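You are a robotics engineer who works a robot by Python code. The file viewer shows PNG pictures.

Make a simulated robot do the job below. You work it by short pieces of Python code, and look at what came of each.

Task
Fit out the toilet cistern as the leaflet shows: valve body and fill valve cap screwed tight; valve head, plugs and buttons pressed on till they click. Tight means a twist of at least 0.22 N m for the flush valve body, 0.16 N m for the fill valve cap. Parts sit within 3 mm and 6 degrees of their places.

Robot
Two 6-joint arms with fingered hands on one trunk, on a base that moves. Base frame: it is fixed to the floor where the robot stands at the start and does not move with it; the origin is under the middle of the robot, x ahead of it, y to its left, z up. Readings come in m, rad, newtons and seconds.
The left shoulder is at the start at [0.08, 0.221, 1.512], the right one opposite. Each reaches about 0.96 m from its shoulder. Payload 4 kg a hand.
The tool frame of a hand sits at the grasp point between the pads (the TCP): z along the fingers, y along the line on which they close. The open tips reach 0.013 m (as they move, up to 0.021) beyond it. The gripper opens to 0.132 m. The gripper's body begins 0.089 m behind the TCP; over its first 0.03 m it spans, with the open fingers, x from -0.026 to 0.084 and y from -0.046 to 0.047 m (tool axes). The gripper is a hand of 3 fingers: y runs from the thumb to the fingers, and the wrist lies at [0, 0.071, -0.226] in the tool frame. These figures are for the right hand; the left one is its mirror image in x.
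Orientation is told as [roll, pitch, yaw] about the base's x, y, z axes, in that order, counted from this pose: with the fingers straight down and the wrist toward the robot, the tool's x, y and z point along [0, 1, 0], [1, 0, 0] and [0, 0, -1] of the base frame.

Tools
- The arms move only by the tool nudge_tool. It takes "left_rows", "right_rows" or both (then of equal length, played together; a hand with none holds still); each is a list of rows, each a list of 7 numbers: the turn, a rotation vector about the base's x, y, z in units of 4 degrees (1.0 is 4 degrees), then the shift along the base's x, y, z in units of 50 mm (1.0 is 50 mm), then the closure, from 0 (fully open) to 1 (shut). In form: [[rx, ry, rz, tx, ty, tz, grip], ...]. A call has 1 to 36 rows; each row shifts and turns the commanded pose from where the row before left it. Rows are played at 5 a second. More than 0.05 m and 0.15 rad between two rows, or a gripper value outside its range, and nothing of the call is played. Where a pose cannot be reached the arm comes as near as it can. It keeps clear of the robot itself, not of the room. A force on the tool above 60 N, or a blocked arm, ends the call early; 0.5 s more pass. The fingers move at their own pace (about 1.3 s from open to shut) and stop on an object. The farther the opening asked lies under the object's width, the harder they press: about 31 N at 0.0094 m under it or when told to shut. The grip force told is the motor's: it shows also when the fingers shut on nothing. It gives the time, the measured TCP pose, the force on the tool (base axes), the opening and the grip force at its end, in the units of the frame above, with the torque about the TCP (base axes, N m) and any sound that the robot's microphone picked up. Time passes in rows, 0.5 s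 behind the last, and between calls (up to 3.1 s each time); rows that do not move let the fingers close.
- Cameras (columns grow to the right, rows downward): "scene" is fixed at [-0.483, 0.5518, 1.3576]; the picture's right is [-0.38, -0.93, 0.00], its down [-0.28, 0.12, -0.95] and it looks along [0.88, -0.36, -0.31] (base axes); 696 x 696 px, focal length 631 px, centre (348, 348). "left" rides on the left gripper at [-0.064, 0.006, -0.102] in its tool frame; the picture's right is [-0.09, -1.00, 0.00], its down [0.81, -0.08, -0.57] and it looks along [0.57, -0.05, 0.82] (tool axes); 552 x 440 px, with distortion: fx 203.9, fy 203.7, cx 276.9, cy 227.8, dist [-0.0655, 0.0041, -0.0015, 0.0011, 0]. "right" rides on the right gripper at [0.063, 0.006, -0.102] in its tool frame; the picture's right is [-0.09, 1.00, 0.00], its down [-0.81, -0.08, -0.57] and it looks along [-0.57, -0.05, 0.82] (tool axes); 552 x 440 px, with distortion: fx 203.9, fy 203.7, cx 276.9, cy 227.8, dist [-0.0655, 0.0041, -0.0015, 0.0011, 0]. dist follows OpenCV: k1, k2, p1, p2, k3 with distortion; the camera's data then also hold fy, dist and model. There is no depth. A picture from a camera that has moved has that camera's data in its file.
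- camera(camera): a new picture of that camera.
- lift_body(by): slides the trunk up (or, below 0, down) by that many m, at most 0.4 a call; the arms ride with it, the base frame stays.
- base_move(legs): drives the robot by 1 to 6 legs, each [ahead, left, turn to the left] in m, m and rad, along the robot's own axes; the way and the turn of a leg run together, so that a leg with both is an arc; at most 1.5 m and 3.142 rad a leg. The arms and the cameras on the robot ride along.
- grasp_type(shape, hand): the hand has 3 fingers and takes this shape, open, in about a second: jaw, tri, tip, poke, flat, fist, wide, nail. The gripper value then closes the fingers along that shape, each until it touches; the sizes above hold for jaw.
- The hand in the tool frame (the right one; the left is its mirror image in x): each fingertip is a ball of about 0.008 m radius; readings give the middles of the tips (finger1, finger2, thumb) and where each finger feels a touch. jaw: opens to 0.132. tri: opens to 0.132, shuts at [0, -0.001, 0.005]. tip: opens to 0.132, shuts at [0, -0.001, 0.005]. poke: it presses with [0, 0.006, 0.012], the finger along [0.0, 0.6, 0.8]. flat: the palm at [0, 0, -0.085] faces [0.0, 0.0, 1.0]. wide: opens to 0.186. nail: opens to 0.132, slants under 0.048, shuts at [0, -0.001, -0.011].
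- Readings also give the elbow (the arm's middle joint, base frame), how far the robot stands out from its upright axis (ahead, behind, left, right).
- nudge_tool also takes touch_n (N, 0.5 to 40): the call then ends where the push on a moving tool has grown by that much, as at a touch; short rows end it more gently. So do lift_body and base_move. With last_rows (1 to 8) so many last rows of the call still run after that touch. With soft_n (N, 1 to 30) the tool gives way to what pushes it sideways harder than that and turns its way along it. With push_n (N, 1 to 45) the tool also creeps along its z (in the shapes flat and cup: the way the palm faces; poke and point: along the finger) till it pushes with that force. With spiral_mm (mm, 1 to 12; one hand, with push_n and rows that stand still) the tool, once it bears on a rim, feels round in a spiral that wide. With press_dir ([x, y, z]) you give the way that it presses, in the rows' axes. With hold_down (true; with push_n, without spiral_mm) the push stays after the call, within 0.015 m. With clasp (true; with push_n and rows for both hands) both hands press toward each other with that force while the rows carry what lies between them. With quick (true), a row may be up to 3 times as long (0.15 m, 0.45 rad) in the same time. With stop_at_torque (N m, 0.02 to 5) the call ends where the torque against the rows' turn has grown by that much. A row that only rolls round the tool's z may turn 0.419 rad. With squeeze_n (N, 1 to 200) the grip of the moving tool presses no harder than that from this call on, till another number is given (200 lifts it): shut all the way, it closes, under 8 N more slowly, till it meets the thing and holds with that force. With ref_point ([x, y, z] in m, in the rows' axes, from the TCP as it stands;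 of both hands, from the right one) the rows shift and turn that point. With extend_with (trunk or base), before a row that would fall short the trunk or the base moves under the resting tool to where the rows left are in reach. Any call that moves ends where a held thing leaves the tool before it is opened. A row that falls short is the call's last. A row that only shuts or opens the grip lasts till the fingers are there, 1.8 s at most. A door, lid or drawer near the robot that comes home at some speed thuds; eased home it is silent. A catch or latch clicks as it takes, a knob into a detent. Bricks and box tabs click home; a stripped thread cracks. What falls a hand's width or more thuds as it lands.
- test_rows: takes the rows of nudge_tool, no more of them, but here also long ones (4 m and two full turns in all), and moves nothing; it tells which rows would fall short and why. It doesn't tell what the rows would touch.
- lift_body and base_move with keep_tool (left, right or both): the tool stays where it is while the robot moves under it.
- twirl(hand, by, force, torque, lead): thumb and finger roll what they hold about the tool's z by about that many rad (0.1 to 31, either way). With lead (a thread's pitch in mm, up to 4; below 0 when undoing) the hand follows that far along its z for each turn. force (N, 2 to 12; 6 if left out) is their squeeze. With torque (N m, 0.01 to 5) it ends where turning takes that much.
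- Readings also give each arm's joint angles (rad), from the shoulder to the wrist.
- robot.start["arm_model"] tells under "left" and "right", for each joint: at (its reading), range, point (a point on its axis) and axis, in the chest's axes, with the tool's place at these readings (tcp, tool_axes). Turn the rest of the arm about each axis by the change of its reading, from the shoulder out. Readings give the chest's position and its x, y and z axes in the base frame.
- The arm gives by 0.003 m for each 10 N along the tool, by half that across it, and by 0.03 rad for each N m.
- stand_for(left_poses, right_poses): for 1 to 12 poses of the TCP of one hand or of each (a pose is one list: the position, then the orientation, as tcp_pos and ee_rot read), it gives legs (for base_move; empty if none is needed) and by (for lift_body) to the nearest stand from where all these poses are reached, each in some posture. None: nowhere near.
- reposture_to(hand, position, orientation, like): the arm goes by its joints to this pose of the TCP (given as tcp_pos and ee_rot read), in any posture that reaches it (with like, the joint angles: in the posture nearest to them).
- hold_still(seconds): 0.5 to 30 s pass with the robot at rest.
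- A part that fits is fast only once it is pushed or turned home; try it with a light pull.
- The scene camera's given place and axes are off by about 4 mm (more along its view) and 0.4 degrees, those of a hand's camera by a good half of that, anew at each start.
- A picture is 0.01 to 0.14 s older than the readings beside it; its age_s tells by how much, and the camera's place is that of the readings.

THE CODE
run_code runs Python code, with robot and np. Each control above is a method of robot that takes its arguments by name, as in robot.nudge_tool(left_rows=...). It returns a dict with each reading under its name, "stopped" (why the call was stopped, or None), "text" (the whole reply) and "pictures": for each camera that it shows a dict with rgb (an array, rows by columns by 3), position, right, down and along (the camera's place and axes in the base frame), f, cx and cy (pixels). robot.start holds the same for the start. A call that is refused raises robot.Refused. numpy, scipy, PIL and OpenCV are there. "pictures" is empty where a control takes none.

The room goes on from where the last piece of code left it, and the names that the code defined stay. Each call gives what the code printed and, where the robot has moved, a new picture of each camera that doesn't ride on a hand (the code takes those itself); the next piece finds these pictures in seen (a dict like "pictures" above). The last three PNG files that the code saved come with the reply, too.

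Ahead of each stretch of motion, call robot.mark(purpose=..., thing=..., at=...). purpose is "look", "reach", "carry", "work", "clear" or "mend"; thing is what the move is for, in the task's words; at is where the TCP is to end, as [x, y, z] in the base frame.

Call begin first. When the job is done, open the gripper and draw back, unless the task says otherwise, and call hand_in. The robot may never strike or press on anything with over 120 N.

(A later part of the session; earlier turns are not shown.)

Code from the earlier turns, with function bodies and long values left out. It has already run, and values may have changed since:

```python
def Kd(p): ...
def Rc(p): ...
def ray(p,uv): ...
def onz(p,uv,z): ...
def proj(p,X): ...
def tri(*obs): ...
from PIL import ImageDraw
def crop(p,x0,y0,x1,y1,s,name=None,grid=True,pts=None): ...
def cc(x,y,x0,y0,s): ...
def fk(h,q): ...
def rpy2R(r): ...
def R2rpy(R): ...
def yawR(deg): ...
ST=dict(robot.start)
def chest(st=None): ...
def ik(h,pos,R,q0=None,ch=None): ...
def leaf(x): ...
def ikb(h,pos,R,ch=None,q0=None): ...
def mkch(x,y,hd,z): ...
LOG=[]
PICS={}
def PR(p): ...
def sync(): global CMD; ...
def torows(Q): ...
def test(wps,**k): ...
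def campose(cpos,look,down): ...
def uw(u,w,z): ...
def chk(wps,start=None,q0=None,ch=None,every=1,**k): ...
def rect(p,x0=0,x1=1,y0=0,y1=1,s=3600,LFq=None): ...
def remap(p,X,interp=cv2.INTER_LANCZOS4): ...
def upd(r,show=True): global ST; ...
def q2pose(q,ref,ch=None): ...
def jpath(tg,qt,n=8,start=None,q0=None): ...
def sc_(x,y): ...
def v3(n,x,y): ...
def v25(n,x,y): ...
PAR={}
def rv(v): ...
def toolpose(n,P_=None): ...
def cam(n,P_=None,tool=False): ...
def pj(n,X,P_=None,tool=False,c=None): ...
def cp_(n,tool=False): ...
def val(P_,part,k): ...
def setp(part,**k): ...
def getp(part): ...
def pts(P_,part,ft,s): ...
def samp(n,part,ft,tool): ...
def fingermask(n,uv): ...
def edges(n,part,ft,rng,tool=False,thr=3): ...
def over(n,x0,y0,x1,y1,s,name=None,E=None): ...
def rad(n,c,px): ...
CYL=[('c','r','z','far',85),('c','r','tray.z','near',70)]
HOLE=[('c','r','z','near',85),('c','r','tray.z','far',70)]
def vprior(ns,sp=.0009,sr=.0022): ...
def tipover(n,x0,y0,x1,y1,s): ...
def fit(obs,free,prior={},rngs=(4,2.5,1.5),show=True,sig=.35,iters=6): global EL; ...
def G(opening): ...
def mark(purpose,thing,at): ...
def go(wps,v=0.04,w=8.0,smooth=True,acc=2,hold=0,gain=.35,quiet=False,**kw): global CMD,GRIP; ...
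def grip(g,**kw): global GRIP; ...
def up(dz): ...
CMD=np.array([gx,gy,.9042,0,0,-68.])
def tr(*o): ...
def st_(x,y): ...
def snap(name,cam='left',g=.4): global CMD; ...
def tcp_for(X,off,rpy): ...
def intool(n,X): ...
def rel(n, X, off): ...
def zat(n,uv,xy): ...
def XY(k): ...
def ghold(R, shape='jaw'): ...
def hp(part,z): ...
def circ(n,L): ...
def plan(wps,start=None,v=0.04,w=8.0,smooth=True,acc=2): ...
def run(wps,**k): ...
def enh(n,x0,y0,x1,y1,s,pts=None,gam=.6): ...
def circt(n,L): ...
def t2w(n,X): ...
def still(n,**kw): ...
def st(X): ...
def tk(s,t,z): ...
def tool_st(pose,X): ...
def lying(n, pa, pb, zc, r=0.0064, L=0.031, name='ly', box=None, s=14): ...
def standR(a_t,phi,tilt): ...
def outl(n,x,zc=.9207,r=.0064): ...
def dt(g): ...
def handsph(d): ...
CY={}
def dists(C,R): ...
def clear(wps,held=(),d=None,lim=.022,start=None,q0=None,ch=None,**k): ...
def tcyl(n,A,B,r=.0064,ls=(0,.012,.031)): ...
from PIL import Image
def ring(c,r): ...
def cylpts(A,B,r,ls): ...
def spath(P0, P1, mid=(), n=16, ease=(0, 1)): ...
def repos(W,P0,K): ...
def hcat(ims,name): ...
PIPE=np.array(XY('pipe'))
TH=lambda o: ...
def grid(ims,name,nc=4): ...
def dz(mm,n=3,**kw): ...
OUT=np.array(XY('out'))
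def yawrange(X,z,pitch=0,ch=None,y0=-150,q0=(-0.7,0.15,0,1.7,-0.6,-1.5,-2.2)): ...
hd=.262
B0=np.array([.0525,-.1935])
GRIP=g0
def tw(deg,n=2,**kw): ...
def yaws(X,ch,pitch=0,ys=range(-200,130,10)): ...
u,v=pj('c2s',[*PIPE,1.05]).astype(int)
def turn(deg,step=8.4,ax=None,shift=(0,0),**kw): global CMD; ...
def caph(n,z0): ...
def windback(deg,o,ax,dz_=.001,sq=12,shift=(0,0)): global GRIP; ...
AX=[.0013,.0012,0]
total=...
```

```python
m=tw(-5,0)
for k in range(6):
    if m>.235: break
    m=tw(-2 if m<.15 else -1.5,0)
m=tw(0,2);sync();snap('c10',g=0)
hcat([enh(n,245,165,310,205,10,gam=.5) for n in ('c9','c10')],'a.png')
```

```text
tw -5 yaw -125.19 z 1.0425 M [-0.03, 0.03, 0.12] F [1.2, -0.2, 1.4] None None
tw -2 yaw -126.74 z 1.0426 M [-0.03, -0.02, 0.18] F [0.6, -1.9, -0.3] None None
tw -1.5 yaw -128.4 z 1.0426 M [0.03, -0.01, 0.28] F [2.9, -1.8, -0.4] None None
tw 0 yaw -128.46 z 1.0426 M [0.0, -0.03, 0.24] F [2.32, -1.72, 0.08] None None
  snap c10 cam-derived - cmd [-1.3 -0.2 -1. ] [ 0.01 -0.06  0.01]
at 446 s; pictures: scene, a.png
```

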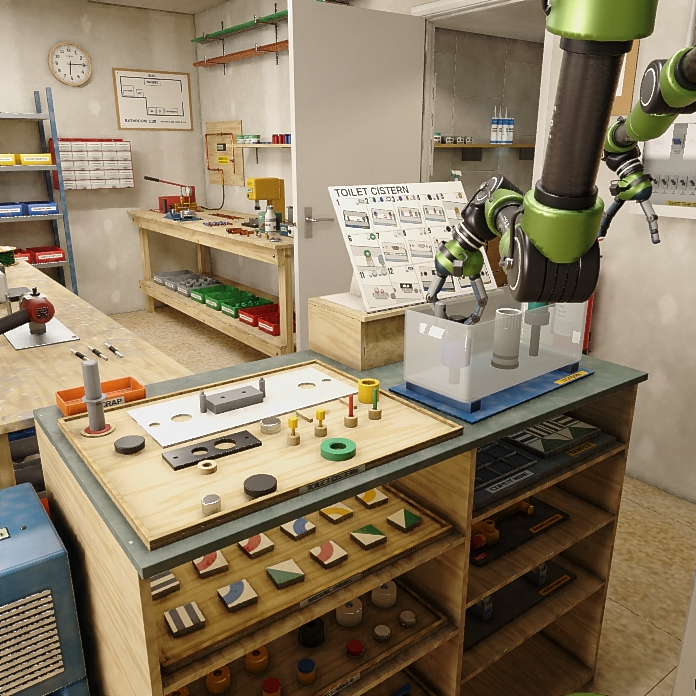

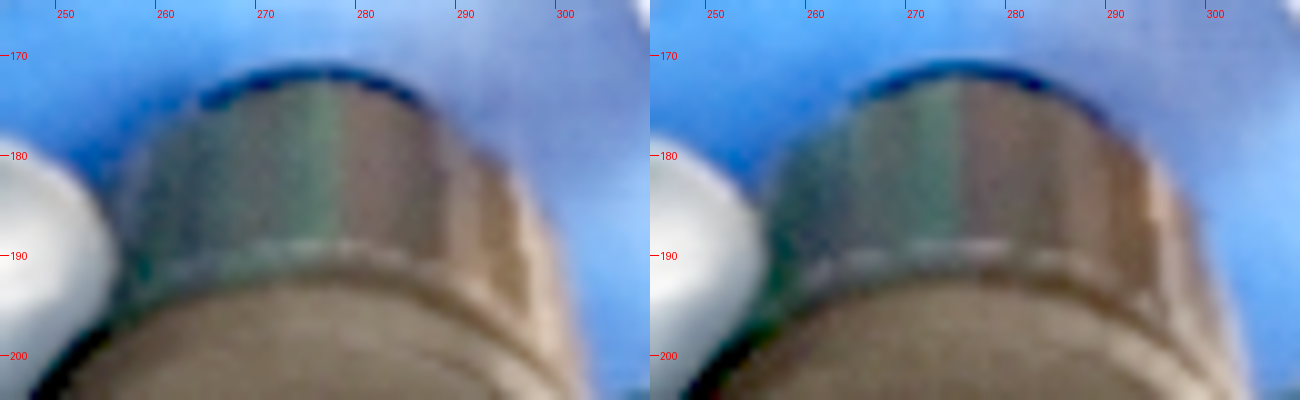

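```python
setp('tb',x=.607,y=.574,z=1.013,r=.0115,zc=.950,rc=.018,zr=.898,rr=.02)
ims=[]
def tbp(): 
    c=XY('tb');return np.vstack([ring([*c,PAR['tb.z']],PAR['tb.r']),ring([*c,PAR['tb.zc']],PAR['tb.rc']),ring([*c,PAR['tb.zr']],PAR['tb.rr'])])
for n in ('h1','s_a','k1','h2'):
    U=pj(n,tbp());a=U.min(0)-12;b=U.max(0)+12;a=np.maximum(a,0).astype(int);b=b.astype(int);s=min(8,700/(b[1]-a[1]))
    ims.append(enh(n,a[0],a[1],b[0],b[1],s,pts=U,gam=1))
hcat(ims,'a.png')
for zc in (1.42,1.39,1.36):
    ch=mkch(*B0,hd,zc)
    print(zc,[(y,ik('left',[.607,.574,1.008],rpy2R(np.radians([0,0,y])),[.5,1,0,.6,0,-1.2,-2.8],ch)[0][[3,5,6]].round(2).tolist()) for y in (-110,-120,-126)])
```

```text
1.42 [(-110, [0.42, -0.92, -2.52]), (-120, [0.52, -0.91, -2.77]), (-126, [0.55, -0.9, -2.92])]
1.39 [(-110, [0.56, -1.03, -2.57]), (-120, [0.63, -1.01, -2.8]), (-126, [0.65, -1.0, -2.94])]
1.36 [(-110, [0.65, -1.11, -2.61]), (-120, [0.7, -1.09, -2.82]), (-126, [0.72, -1.08, -2.95])]
at 446 s; pictures: a.png
```

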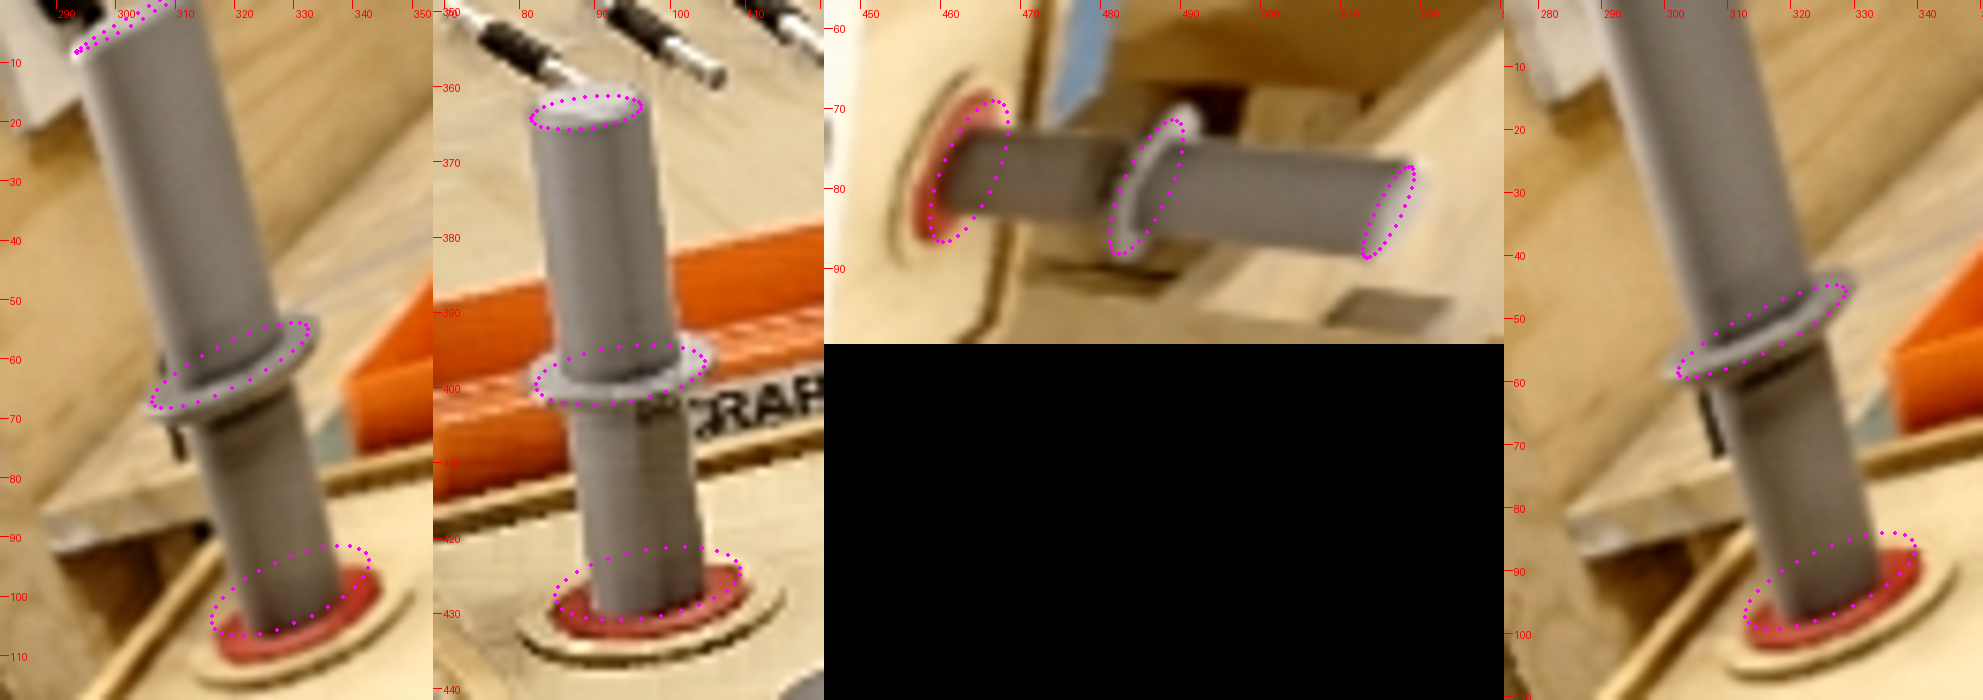

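```python
setp('tb',r=.0125,rc=.0195,zc=.9485,zr=.893)
CY['cap']=[*PIPE,.018,1.018,1.049];CY['valve']=[.607,.574,.02,.89,1.014]
mark('clear','fill valve cap',list(up(.07)))
grip(G(.046));sync()
mark('reach','overflow tube',[.607,.574,1.01])
Wp=[up(.06)+[0,0,-130,G(.046)],[.53,-.03,1.15,0,0,-134],[.575,.36,1.20,0,0,-124,G(.042)]]
clear(Wp,lim=.03)
run(Wp)
c0=CMD.copy();p0=np.array(ST['left_tcp_pos'])
r=upd(robot.base_move(legs=[[0,.06,0]]));print(ST['robot x, y, heading'])
r=upd(robot.lift_body(by=-.118));print(ST['chest position'],ST['trunk travel left (down, up)'])
sync()
snap('v0');snap('v0s','scene')
Image.fromarray(PICS['v0']['rgb']).resize((1104,880),Image.LANCZOS).save('a.png')
```

```text
t 447.0 pos [ 0.524  -0.0874  1.0428] rpy [   0.52   -0.34 -128.8 ] F [-0.3, -1.1, 0.2] M [-0.01, 0.01, -0.02] open 0.0469 gf 0.0 | stopped: None | left joints allow a turn about the tool's z of: [1.047, -0.698]
   tips [[-0.0116, 0.0306, 0.0057], [0.0122, 0.0305, 0.0042], [-0.0002, -0.0318, 0.0037]]
  clear: {'cap': (5, 0.04), 'pipe': (14, 0.0), 'piston': (16, 0.0), 'postL': (24, 0.0), 'float': (26, 0.0), 'wL': (27, 0.0)} ik err 0.0 q4min 1.59 q6 -1.73 q7 -2.75 -1.93 rows 17
t 451.0 pos [0.5755 0.3596 1.2002] rpy [  -0.29   -0.17 -124.1 ] F [0.3, -0.2, -0.2] M [-0.02, 0.04, -0.02] open 0.0431 gf 0.0 | stopped: None | left joints allow a turn about the tool's z of: [0.175, -1.222]
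   err mm [ 0.5 -0.4  0.2] deg [ 0.02  0.33 -0.1 ] q [0.25, 0.531, 0.0, 1.613, -0.293, -1.504, -2.754] chest z 1.5788
t 452.9 pos [0.5599 0.4168 1.2004] rpy [  -0.17    0.17 -124.1 ] F [0.1, -1.0, 0.3] M [-0.01, 0.0, 0.0] open 0.0431 gf 0.1 | stopped: None | 
[0.0374, -0.1359, 0.266]
t 454.8 pos [0.5593 0.4185 1.083 ] rpy [  -0.17    0.17 -124.1 ] F [0.6, -0.5, -0.2] M [0.05, 0.02, -0.02] open 0.0431 gf 0.1 | stopped: None | 
[0.0396, -0.1339, 1.4611] [-0.713, 0.127]
  snap v0 cam-derived - cmd [-0.1 -0.9  0. ] [-0.13 -0.02  0.08]
at 455 s; pictures: scene, a.png
```

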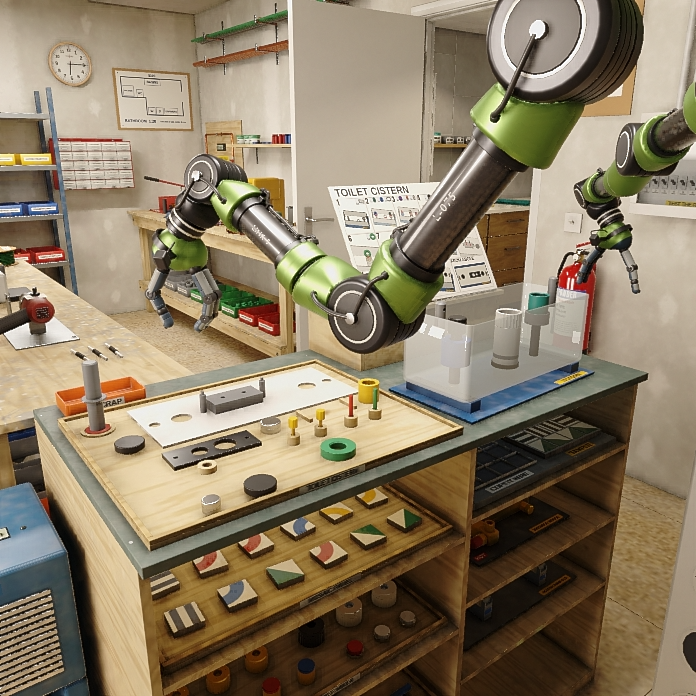

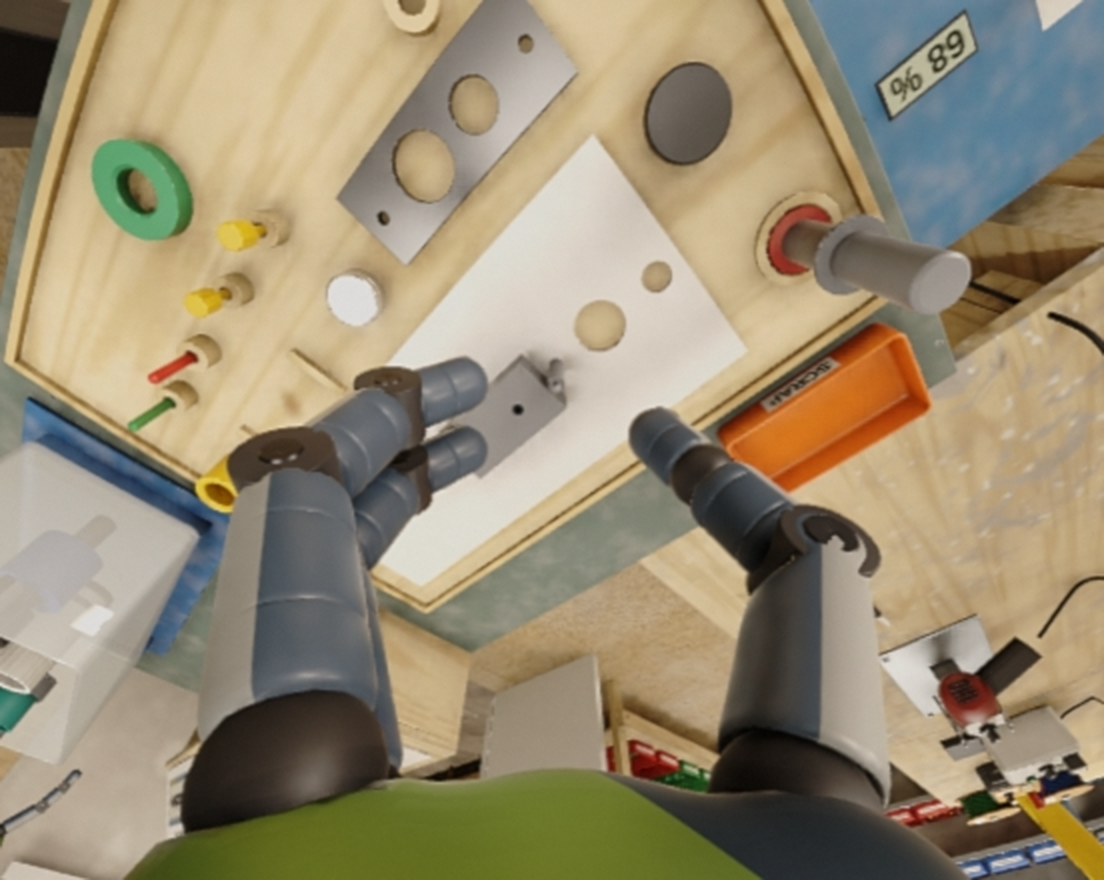

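```python
obs=[('v0',k,HOLE) for k in ('lH1','lh1','bzL','bzS')]+[('v0','plug1',[('c','r','z','far',85)]),('v0','green',CYL)]
fit(obs,[],vprior(['v0'],.003,.003),rngs=(4,2.5,1.5))
TB=[('c','r','z','all'),('l','r','zc','z'),('c','rc','zc','near',75),('c','rr','zr','near',80),('l','r','zr','zc2')]
setp('tb',zc2=.93)
pr=vprior(['h1'])
fit([(n,'tb',TB) for n in ('v0','h1','v0s')],['tb.x','tb.y','tb.z','tb.r','tb.rc','tb.zc','tb.rr','tb.zr'],pr,rngs=(3,2,1.5))
hcat([over('v0',370,85,500,170,7),over('v0s',75,350,120,440,7)],'a.png')
```

```text
rms 0.44 n 228
  v.v0 0=-0.0002(0.5) 1=-0.0006(0.4) 2=0.0005(0.4) 3=-0.0004(1.8) 4=0.0015(2.5) 5=0.0008(0.7)
rms 0.4 n 284
  tb x=0.6072(0.2) y=0.5736(0.2) z=1.0152(0.2) r=0.0128(0.1) rc=0.0207(0.3) zc=0.9513(0.4) rr=0.0219(0.3) zr=0.8934(0.4)
  v.h1 0=-0.0001(0.7) 1=0.0001(0.7) 2=-0.0006(0.5) 3=-0.0010(2.0) 4=0.0004(1.9) 5=0.0003(1.9)
at 455 s; pictures: a.png
```

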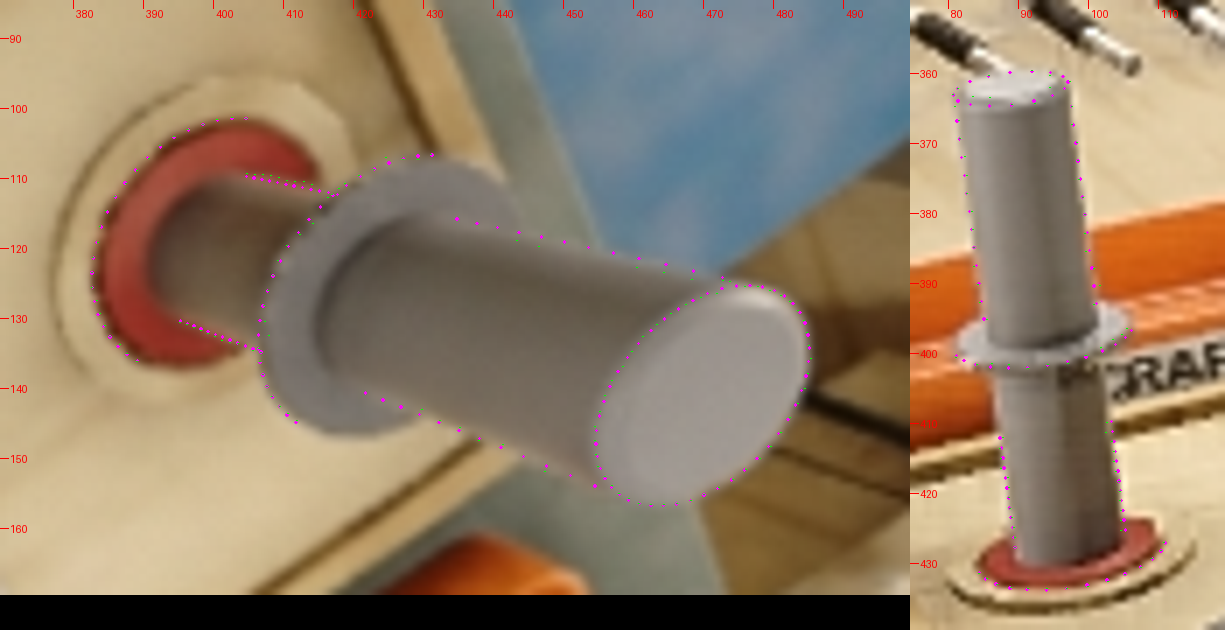

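```python
TBX=np.array(XY('tb'))
pre=tcp_for([*TBX,1.04],[0,.0025,0],[0,0,-121])
Wp=[[pre[0]-.004,pre[1]-.015,1.062,0,0,-121],pre]
clear(Wp,lim=.03);run(Wp)
snap('v1')
fit([('v1','tb',[('c','r','z','all'),('l','r','zc','z'),('c','rc','zc','near',75)])],[],vprior(['v1']),rngs=(3,2,1.5))
over('v1',225,115,335,235,7,'a.png')
xy=rel('v1',TBX,[0,.0025,.025]);print(np.array(xy)-CMD[:2])
```

```text
clear: {'valve': (15, 1.0)} ik err 0.0 q4min 0.78 q6 -1.49 q7 -2.76 -2.73 rows 8
t 457.4 pos [0.6071 0.5775 1.0387] rpy [   0.11    0.06 -120.89] F [0.3, 0.4, -0.4] M [-0.01, 0.0, 0.0] open 0.0432 gf 0.1 | stopped: None | left joints allow a turn about the tool's z of: [0.175, -0.698]
   err mm [-1.4  1.7 -1.3] deg [-0.01 -0.13  0.11] q [0.417, 0.894, 0.0, 0.826, -0.255, -1.061, -2.74] chest z 1.4603
  snap v1 cam-derived - cmd [-0.5  1.9 -0.9] [ 0.09 -0.06  0.05]
rms 0.52 n 98
  v.v1 0=-0.0006(0.3) 1=-0.0017(0.2) 2=0.0003(0.5) 3=-0.0004(2.0) 4=0.0004(2.0) 5=-0.0000(2.2)
[0.0008 0.0005]
at 457 s; pictures: scene, a.png
```

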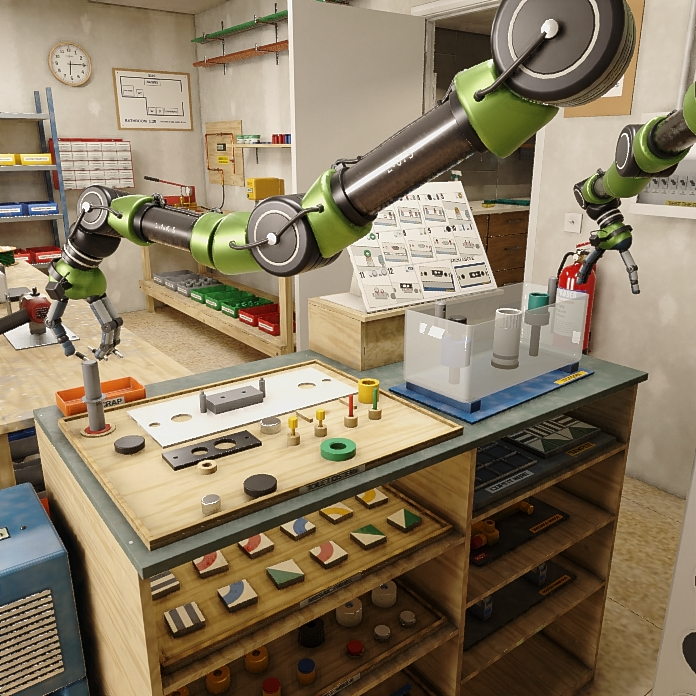

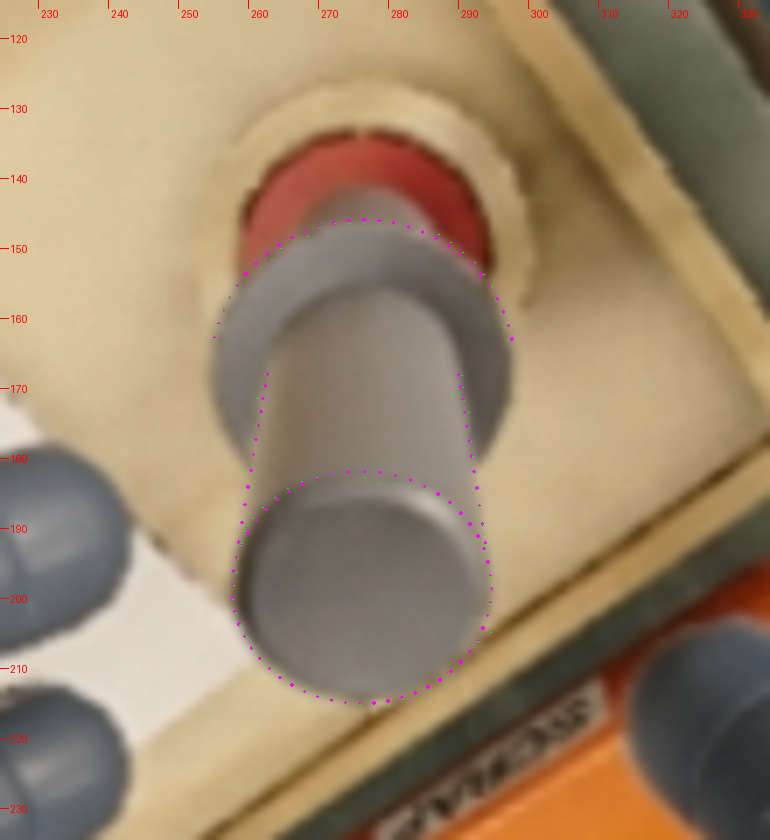

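```python
go([xy+[1.0125]],v=.015)
grip(1,squeeze_n=12)
snap('v2',g=0);t,Rt=toolpose('v2')
setp('hv',x=0,y=.0025,z=t[2]-1.0152,zc=t[2]-.9513,zr=t[2]-.8925,zb=t[2]-.890,r=.0127,rc=.0203,rr=.0205,tx=0,ty=0,zp=.005)
HV=[('c','r','z','far',85),('l','r','zc','z'),('c','rc','zc','near',85),('c','rr','zr','near',70)]
fit([('v2','hv',HV[:3],True)],['hv.x','hv.y','hv.rc'],{'hv.z':(PAR['hv.z'],.0005),'hv.r':(.0127,.0002),'hv.tx':(0,.005),'hv.ty':(0,.005)},rngs=(3,2,1.5))
over('v2',225,125,335,255,7,'a.png')
del CY['valve']
TH_=[((0,.002,z),.013) for z in (.02,.04,.08,.1)]+[((0,.002,.06),.02)]+[((.015*np.cos(a),.002+.015*np.sin(a),.117),.006) for a in np.arange(0,6.28,.785)]
hv=tcp_for([.5725,-.246,1.033+.022],[0,.0025,.1225],[0,0,-162])
Wp=[up(.035),[.585,.45,1.14,0,0,-124],[.56,.10,1.238,0,0,-150],[.565,-.12,1.238,0,0,-162],[hv[0],hv[1]+.005,1.21,0,0,-162],hv]
clear(Wp,held=TH_,d=.019,lim=.04)
rows=torows(plan(Wp));print(len(rows),robot.test_rows(left_rows=rows)['text'])
```

```text
t 458.7 pos [0.6094 0.5759 1.0127] rpy [   0.      0.   -120.89] F [-0.3, 0.7, 0.7] M [0.02, 0.01, 0.02] open 0.0432 gf 0.0 | stopped: None | left joints allow a turn about the tool's z of: [0.175, -0.524]
   err mm [ 0.2 -1.2  0.2] deg [0.   0.   0.11] q [0.415, 0.902, 0.0, 0.73, -0.269, -0.977, -2.712] chest z 1.4603
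t 460.5 pos [0.6094 0.5757 1.0123] rpy [   0.11    0.   -120.89] F [0.3, -0.9, -0.2] M [-0.02, 0.01, -0.02] open 0.0198 gf 11.7 | stopped: None | left joints allow a turn about the tool's z of: [0.175, -0.524]
   touch [[-0.0086, 0.0125, 0.0051], [0.0081, 0.0122, 0.0039], [-0.0003, -0.0107, 0.0031]]
   tips [[-0.0115, 0.0165, 0.0047], [0.0115, 0.0167, 0.005], [-0.0009, -0.0168, 0.0033]]
  snap v2 cam-derived - cmd [-0.4 -0.  -1.1] [ 0.09 -0.09  0.04]
rms 0.47 n 63
  hv x=-0.0008(0.3) y=0.0023(0.2) rc=0.0205(0.2) z=-0.0034(0.4) r=0.0128(0.1) tx=-0.0003(3.9) ty=-0.0005(4.7)
  clear: {'tray': (-1, 0.0), 'table': (9, 0.0), 'body': (22, 1.0)} ik err 0.0014 q4min 0.68 q6 -2.01 q7 -2.85 -2.41 rows 28
28 every row is in reach
left fingertips at the last pose, as now bent (base frame): [[0.555, -0.24, 1.172], [0.562, -0.262, 1.172], [0.591, -0.24, 1.174]]
at 460 s; pictures: scene, a.png
```

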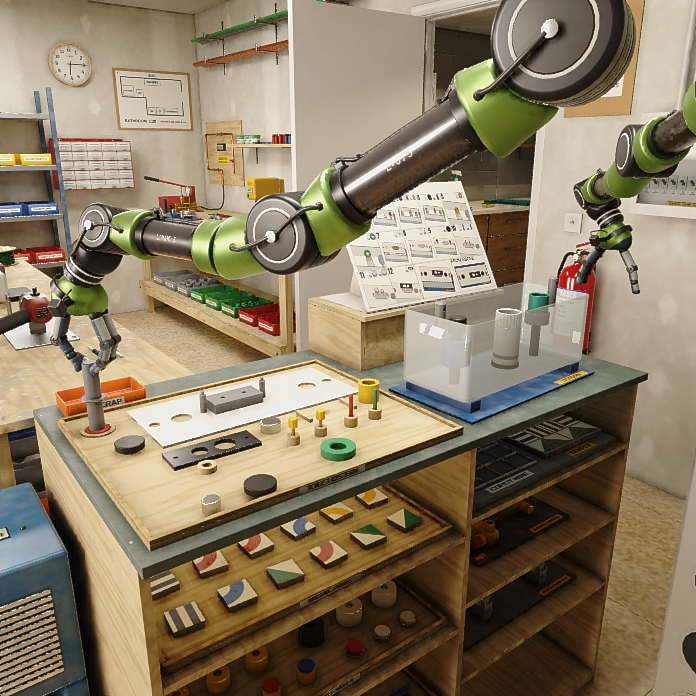

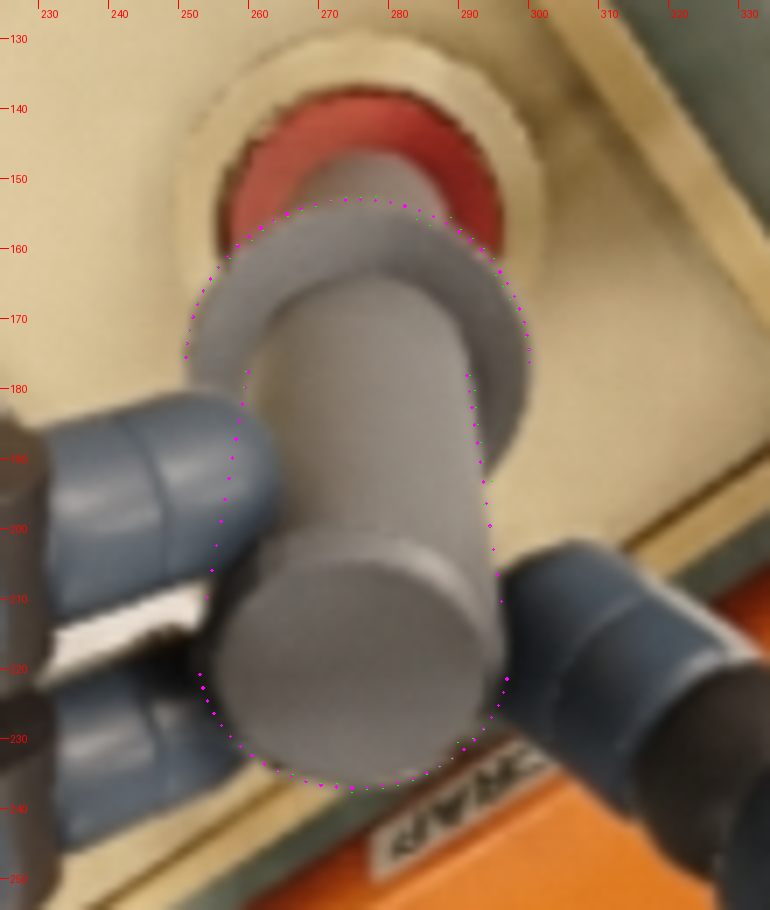

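```python
hv=tcp_for([.5725,-.246,1.033+.03],[-.0008,.0023,.1225],[0,0,-162])
Wp=[up(.035),[.60,.45,1.13,0,0,-126],[.60,.10,1.22,0,0,-152],[.585,-.10,1.22,0,0,-162],[hv[0],hv[1]+.008,1.205,0,0,-162],hv]
clear(Wp,held=TH_,d=.019,lim=.04)
mark('carry','overflow tube',[.5725,-.246,1.052])
run(Wp)
snap('v3');snap('v3s','scene')
fit([('v3','hv',HV,True)],['hv.x','hv.y','hv.tx','hv.ty'],{'hv.z':(PAR['hv.z'],.0005),'hv.r':(.0128,.0002),'hv.rc':(.0205,.0002),'hv.rr':(.0205,.0005)},rngs=(3,2,1.5))
i1=over('v3',235,105,325,245,5.5)
setp('bs',x=.5725,y=-.246,z=1.0325,z0=.924,zk=1.004,ri=.0215,rm=.0228)
BB=np.vstack([ring([*XY('bs'),1.0325],.027),ring([*XY('bs'),1.0325],.0215)])
u,v=pj('v3s',[*OUT,1.06]).astype(int)
hcat([i1,enh('v3',240,100,320,180,9,pts=pj('v3',BB),gam=1),enh('v3s',u-25,v-70,u+25,v+25,8,gam=1)],'a.png')
```

```text
clear: {'tray': (-1, 0.0), 'table': (9, 0.0), 'body': (30, 1.0), 'wB': (37, 0.69), 'wL': (37, 0.69)} ik err 0.0 q4min 0.68 q6 -1.91 q7 -2.83 -2.41 rows 27
t 467.2 pos [ 0.574  -0.246   1.1832] rpy [   0.06   -0.23 -162.03] F [-0.5, -0.9, -0.5] M [-0.01, -0.04, 0.04] open 0.0182 gf 12.0 | stopped: None | left joints allow a turn about the tool's z of: [0.698, -0.524]
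   touch [[-0.0079, 0.0107, 0.0052], [0.0085, 0.0118, 0.005], [0.0004, -0.0106, 0.0037]]
   err mm [-0.9  0.1 -2.3] deg [-0.13  0.2  -0.03] q [-0.948, 0.787, 0.0, 1.478, -0.585, -1.794, -2.416] chest z 1.46
  snap v3 cam-derived - cmd [-0.4 -1.1 -2.3] [-0.08  0.12  0.01]
rms 0.33 n 73
  hv x=-0.0008(0.4) y=0.0020(0.2) tx=0.0093(3.6) ty=-0.0014(6.2) z=-0.0035(0.4) r=0.0129(0.2) rc=0.0205(0.1) rr=0.0206(0.4)
at 467 s; pictures: scene, a.png
```

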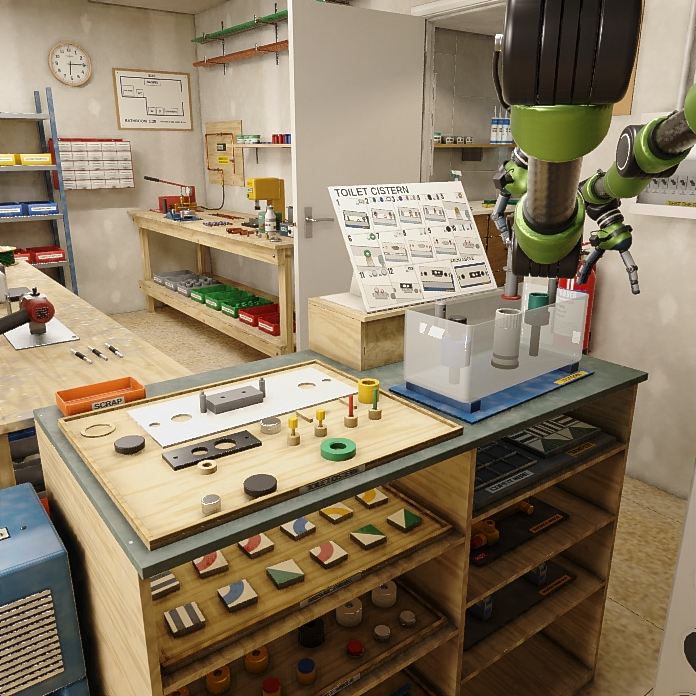

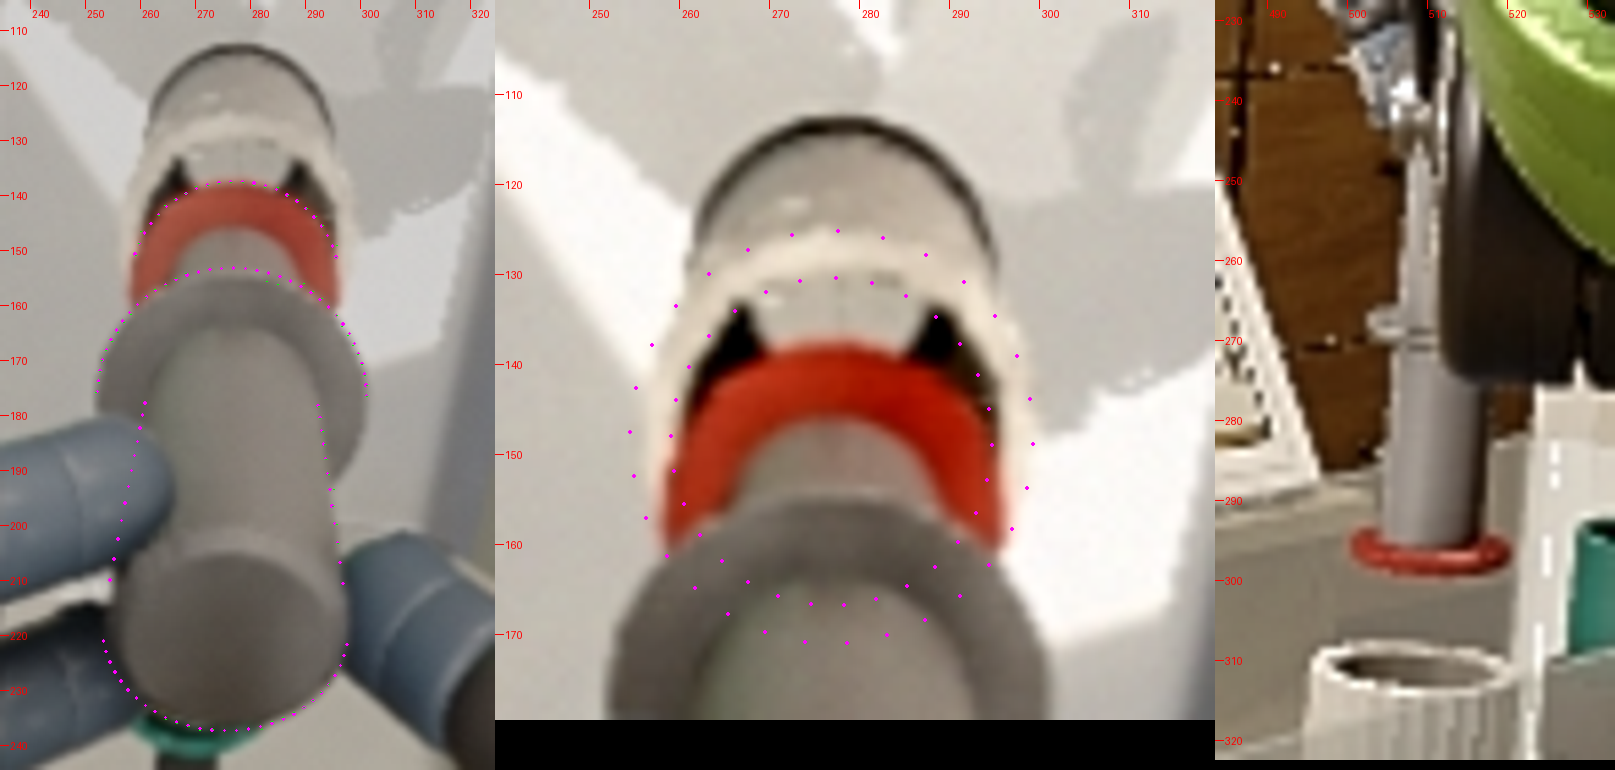

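```python
fit([('v3','bs',[('c','r','z',(-75,75)),('c','ri','z',(25,85)),('c','ri','z',(-85,-25)),('c','r','z0','near',70)])],[],vprior(['v3']),rngs=(2,1.5))
i1=over('v3',240,100,320,180,9)
t,Rt=toolpose('v3');bot=hp('hv',PAR['hv.zr']);Xb=t+Rt@bot;print('disc',Xb,bot,'body',XY('bs'))
ax=Rt@(hp('hv',.12)-hp('hv',0));print('tilt deg',np.degrees(ax[:2]/.12))
D=np.vstack([ring(Xb,.0205),BB])
hcat([i1,enh('v3s',u-20,285,u+20,325,18,pts=pj('v3s',D),gam=1)],'a.png')
```

```text
rms 0.42 n 60
  v.v3 0=-0.0009(0.4) 1=-0.0005(0.4) 2=0.0001(0.9) 3=0.0005(1.8) 4=0.0006(2.0) 5=0.0000(2.2)
disc [ 0.5722 -0.2467  1.0649] [-0.001   0.0009  0.1194] body [0.5725, -0.246]
tilt deg [0.2887 0.1653]
at 467 s; pictures: a.png
```

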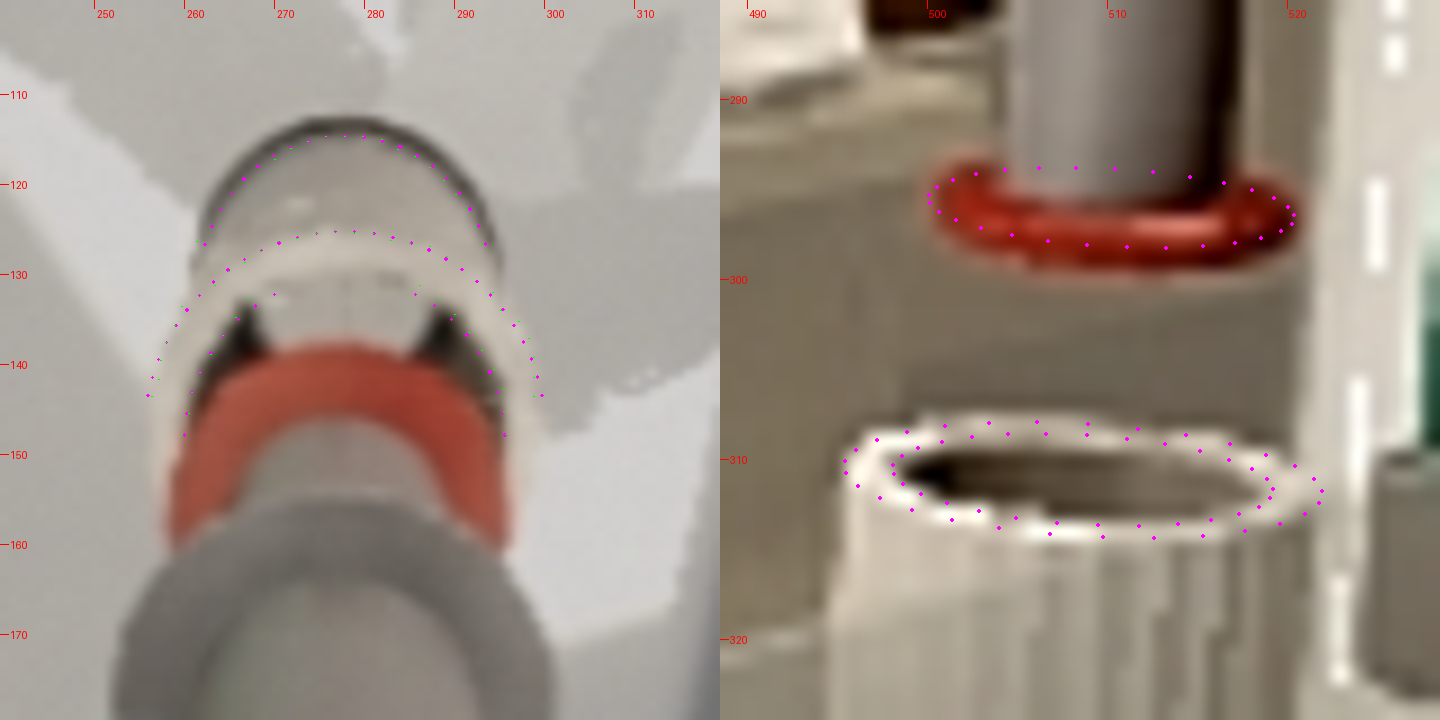

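```python
xy=rel('v3',XY('bs'),bot);dzc=toolpose('v3')[0][2]-CMD[2]
go([xy+[1.162-dzc]],v=.01,gain=0)
r=go([xy+[1.050-dzc]],v=.005,acc=0,touch_n=2.5,gain=0)
snap('v4',g=0)
enh('v4',205,135,345,275,6,gam=1).save('a.png')
```

```text
t 468.6 pos [ 0.575  -0.2463  1.162 ] rpy [   0.06   -0.23 -162.03] F [0.6, -0.6, -0.4] M [0.0, 0.07, -0.01] open 0.0182 gf 11.9 | stopped: None | left joints allow a turn about the tool's z of: [0.698, -0.524]
   touch [[-0.0085, 0.0115, 0.0048], [0.0077, 0.0123, 0.005], [-0.0003, -0.0111, 0.0047]]
   err mm [-0.1 -0.5 -0.4] deg [-0.13  0.2  -0.03] q [-0.946, 0.754, 0.0, 1.47, -0.579, -1.759, -2.393] chest z 1.46
t 474.0 pos [ 0.5763 -0.2468  1.0533] rpy [   0.06   -0.23 -161.98] F [-0.8, 0.7, 0.8] M [0.05, 0.04, 0.02] open 0.018 gf 11.9 | stopped: stopped in row 23 (left hand): the force on the tool changed by as much as was asked; the commanded pose now lies on the row's line, as far along as the tool got | left joints allow a turn about the tool's z of: [0.698, -0.873] stopped in row 23 (left hand): the force on the tool changed by as much as was asked; the commanded pose now lies on the row's line, as far along as the tool got
   touch [[-0.008, 0.0118, 0.0045], [0.0078, 0.012, 0.0049], [-0.0001, -0.0108, 0.0048]]
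  snap v4 cam-derived - cmd [ 0.3 -0.1 -0.9] [-0.03  0.18 -0.02]
at 474 s; pictures: scene, a.png
```

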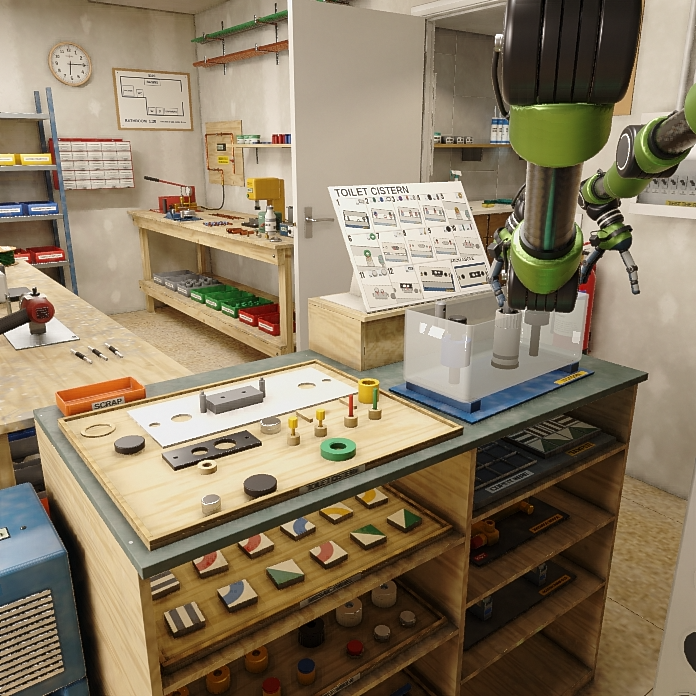

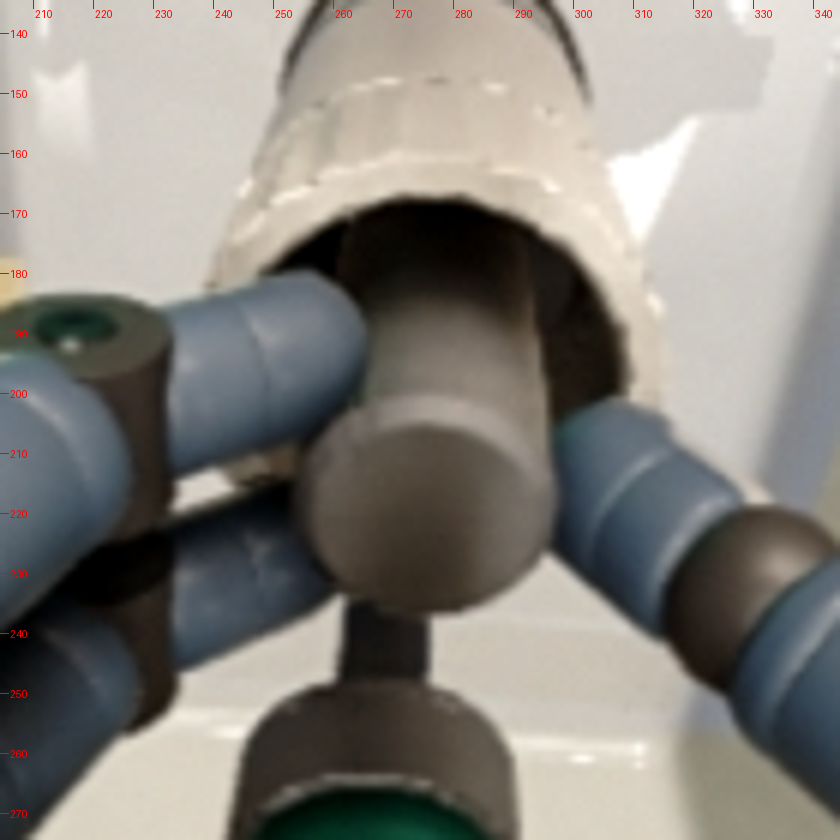

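```python
mark('clear','overflow tube',list(up(.05)))
grip(G(.042))
go([up(.035)],v=.02)
snap('v5');snap('v5s','scene')
setp('ts',x=.5725,y=-.246,z=1.056,z1=1.035,r=.0128)
pr=vprior(['v5']);pr.update({'ts.r':(.0128,.0002),'ts.x':(.5725,.001),'ts.y':(-.246,.001)})
fit([('v5','bs',[('c','r','z',(-85,85)),('c','ri','z',(-85,85)),('c','r','z0','near',70)]),('v5','ts',[('c','r','z','far',85),('l','r','z1','z')]),('v5s','ts',[('c','r','z','far',70),('l','r','z1','z')])],['ts.z'],pr,rngs=(3,2,1.5))
hcat([over('v5',230,110,325,215,7),over('v5s',488,285,530,325,16)],'a.png')
```

```text
t 475.3 pos [ 0.5759 -0.2467  1.053 ] rpy [   0.06   -0.23 -162.03] F [0.1, 0.3, 0.2] M [0.01, 0.01, 0.04] open 0.0429 gf 0.0 | stopped: None | left joints allow a turn about the tool's z of: [0.698, -0.873]
   tips [[-0.0116, 0.0292, 0.0045], [0.0119, 0.0297, 0.0042], [-0.0001, -0.0298, 0.0041]]
t 476.6 pos [ 0.5749 -0.2454  1.0888] rpy [   0.17   -0.23 -162.03] F [1.0, -0.4, 0.3] M [0.02, 0.0, 0.01] open 0.0431 gf 0.0 | stopped: None | left joints allow a turn about the tool's z of: [0.698, -0.698]
   err mm [-0.2  0.4  0.5] deg [-0.23  0.16 -0.03] q [-0.946, 0.661, 0.0, 1.401, -0.569, -1.623, -2.304] chest z 1.46
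  snap v5 cam-derived - cmd [-1.2 -0.8 -1.7] [-0.13  0.19 -0.03]
rms 0.41 n 171
  ts z=1.0567(1.2) r=0.0129(0.1) x=0.5732(0.3) y=-0.2457(0.5)
  v.v5 0=-0.0000(0.2) 1=-0.0005(0.2) 2=0.0002(0.7) 3=0.0006(1.6) 4=-0.0008(1.9) 5=0.0000(2.2)
at 477 s; pictures: scene, a.png
```

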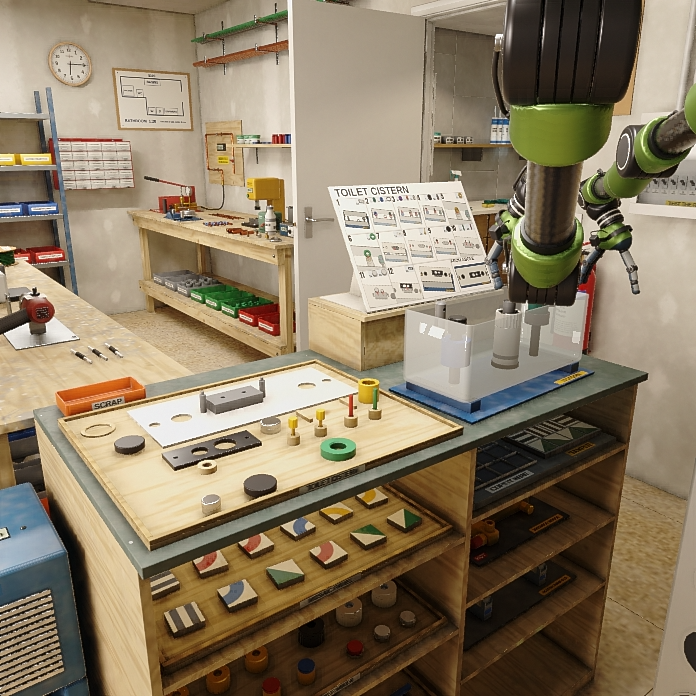

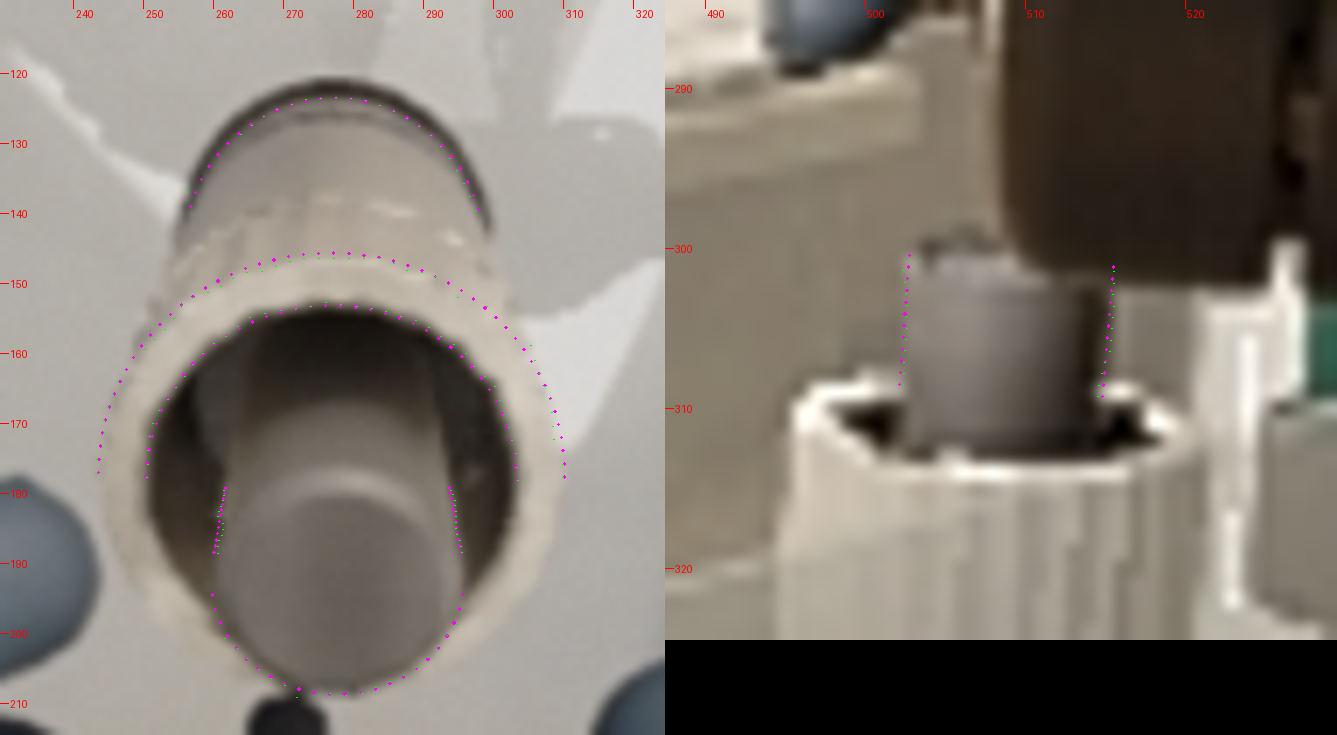

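```python
c=[]
for n,p in PICS.items():
    if 'dist' not in p or '_t' not in p or n[0] in 'wcv': continue
    o_,R_=cam(n);d=np.array([*OUT,.927])-o_;uu,vv=pj(n,[*OUT,.927]);ang=np.degrees(np.arccos(-d[2]/np.linalg.norm(d)))
    if 20<uu<530 and 20<vv<420 and (d@R_)[2]>.3*np.linalg.norm(d) and np.linalg.norm(d)<.27: c.append((n,round(ang),round(np.linalg.norm(d),3),int(uu),int(vv)))
print(c)
ims=[]
for n in ('m1','m2','m3','g4','f10','sm2'):
    if n not in PICS: continue
    U=pj(n,np.vstack([ring([*OUT,.927],.021),ring([*XY('gk'),.9143],.029)]));a=np.maximum(U.min(0)-6,0).astype(int);b=(U.max(0)+6).astype(int);s=min(16,520/(b-a).max())
    if (b-a).min()<5 or (b-a).max()>300: continue
    im=enh(n,a[0],a[1],b[0],b[1],s,pts=U[:30],gam=.6);ImageDraw.Draw(im).text((40,20),n,fill=(255,0,0));ims.append(im)
grid(ims,'a.png',3)
```

```text
[('t2', 25, np.float64(0.156), 276, 192), ('t3', 32, np.float64(0.123), 275, 217), ('t4', 16, np.float64(0.233), 277, 159), ('b2', 9, np.float64(0.261), 288, 42), ('b3', 10, np.float64(0.224), 289, 34), ('p2', 8, np.float64(0.27), 287, 46), ('p3', 8, np.float64(0.246), 288, 44), ('p4', 8, np.float64(0.246), 287, 45), ('m2', 46, np.float64(0.138), 74, 126), ('m3', 48, np.float64(0.183), 20, 70), ('m5', 40, np.float64(0.176), 101, 115)]
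at 477 s; pictures: a.png
```

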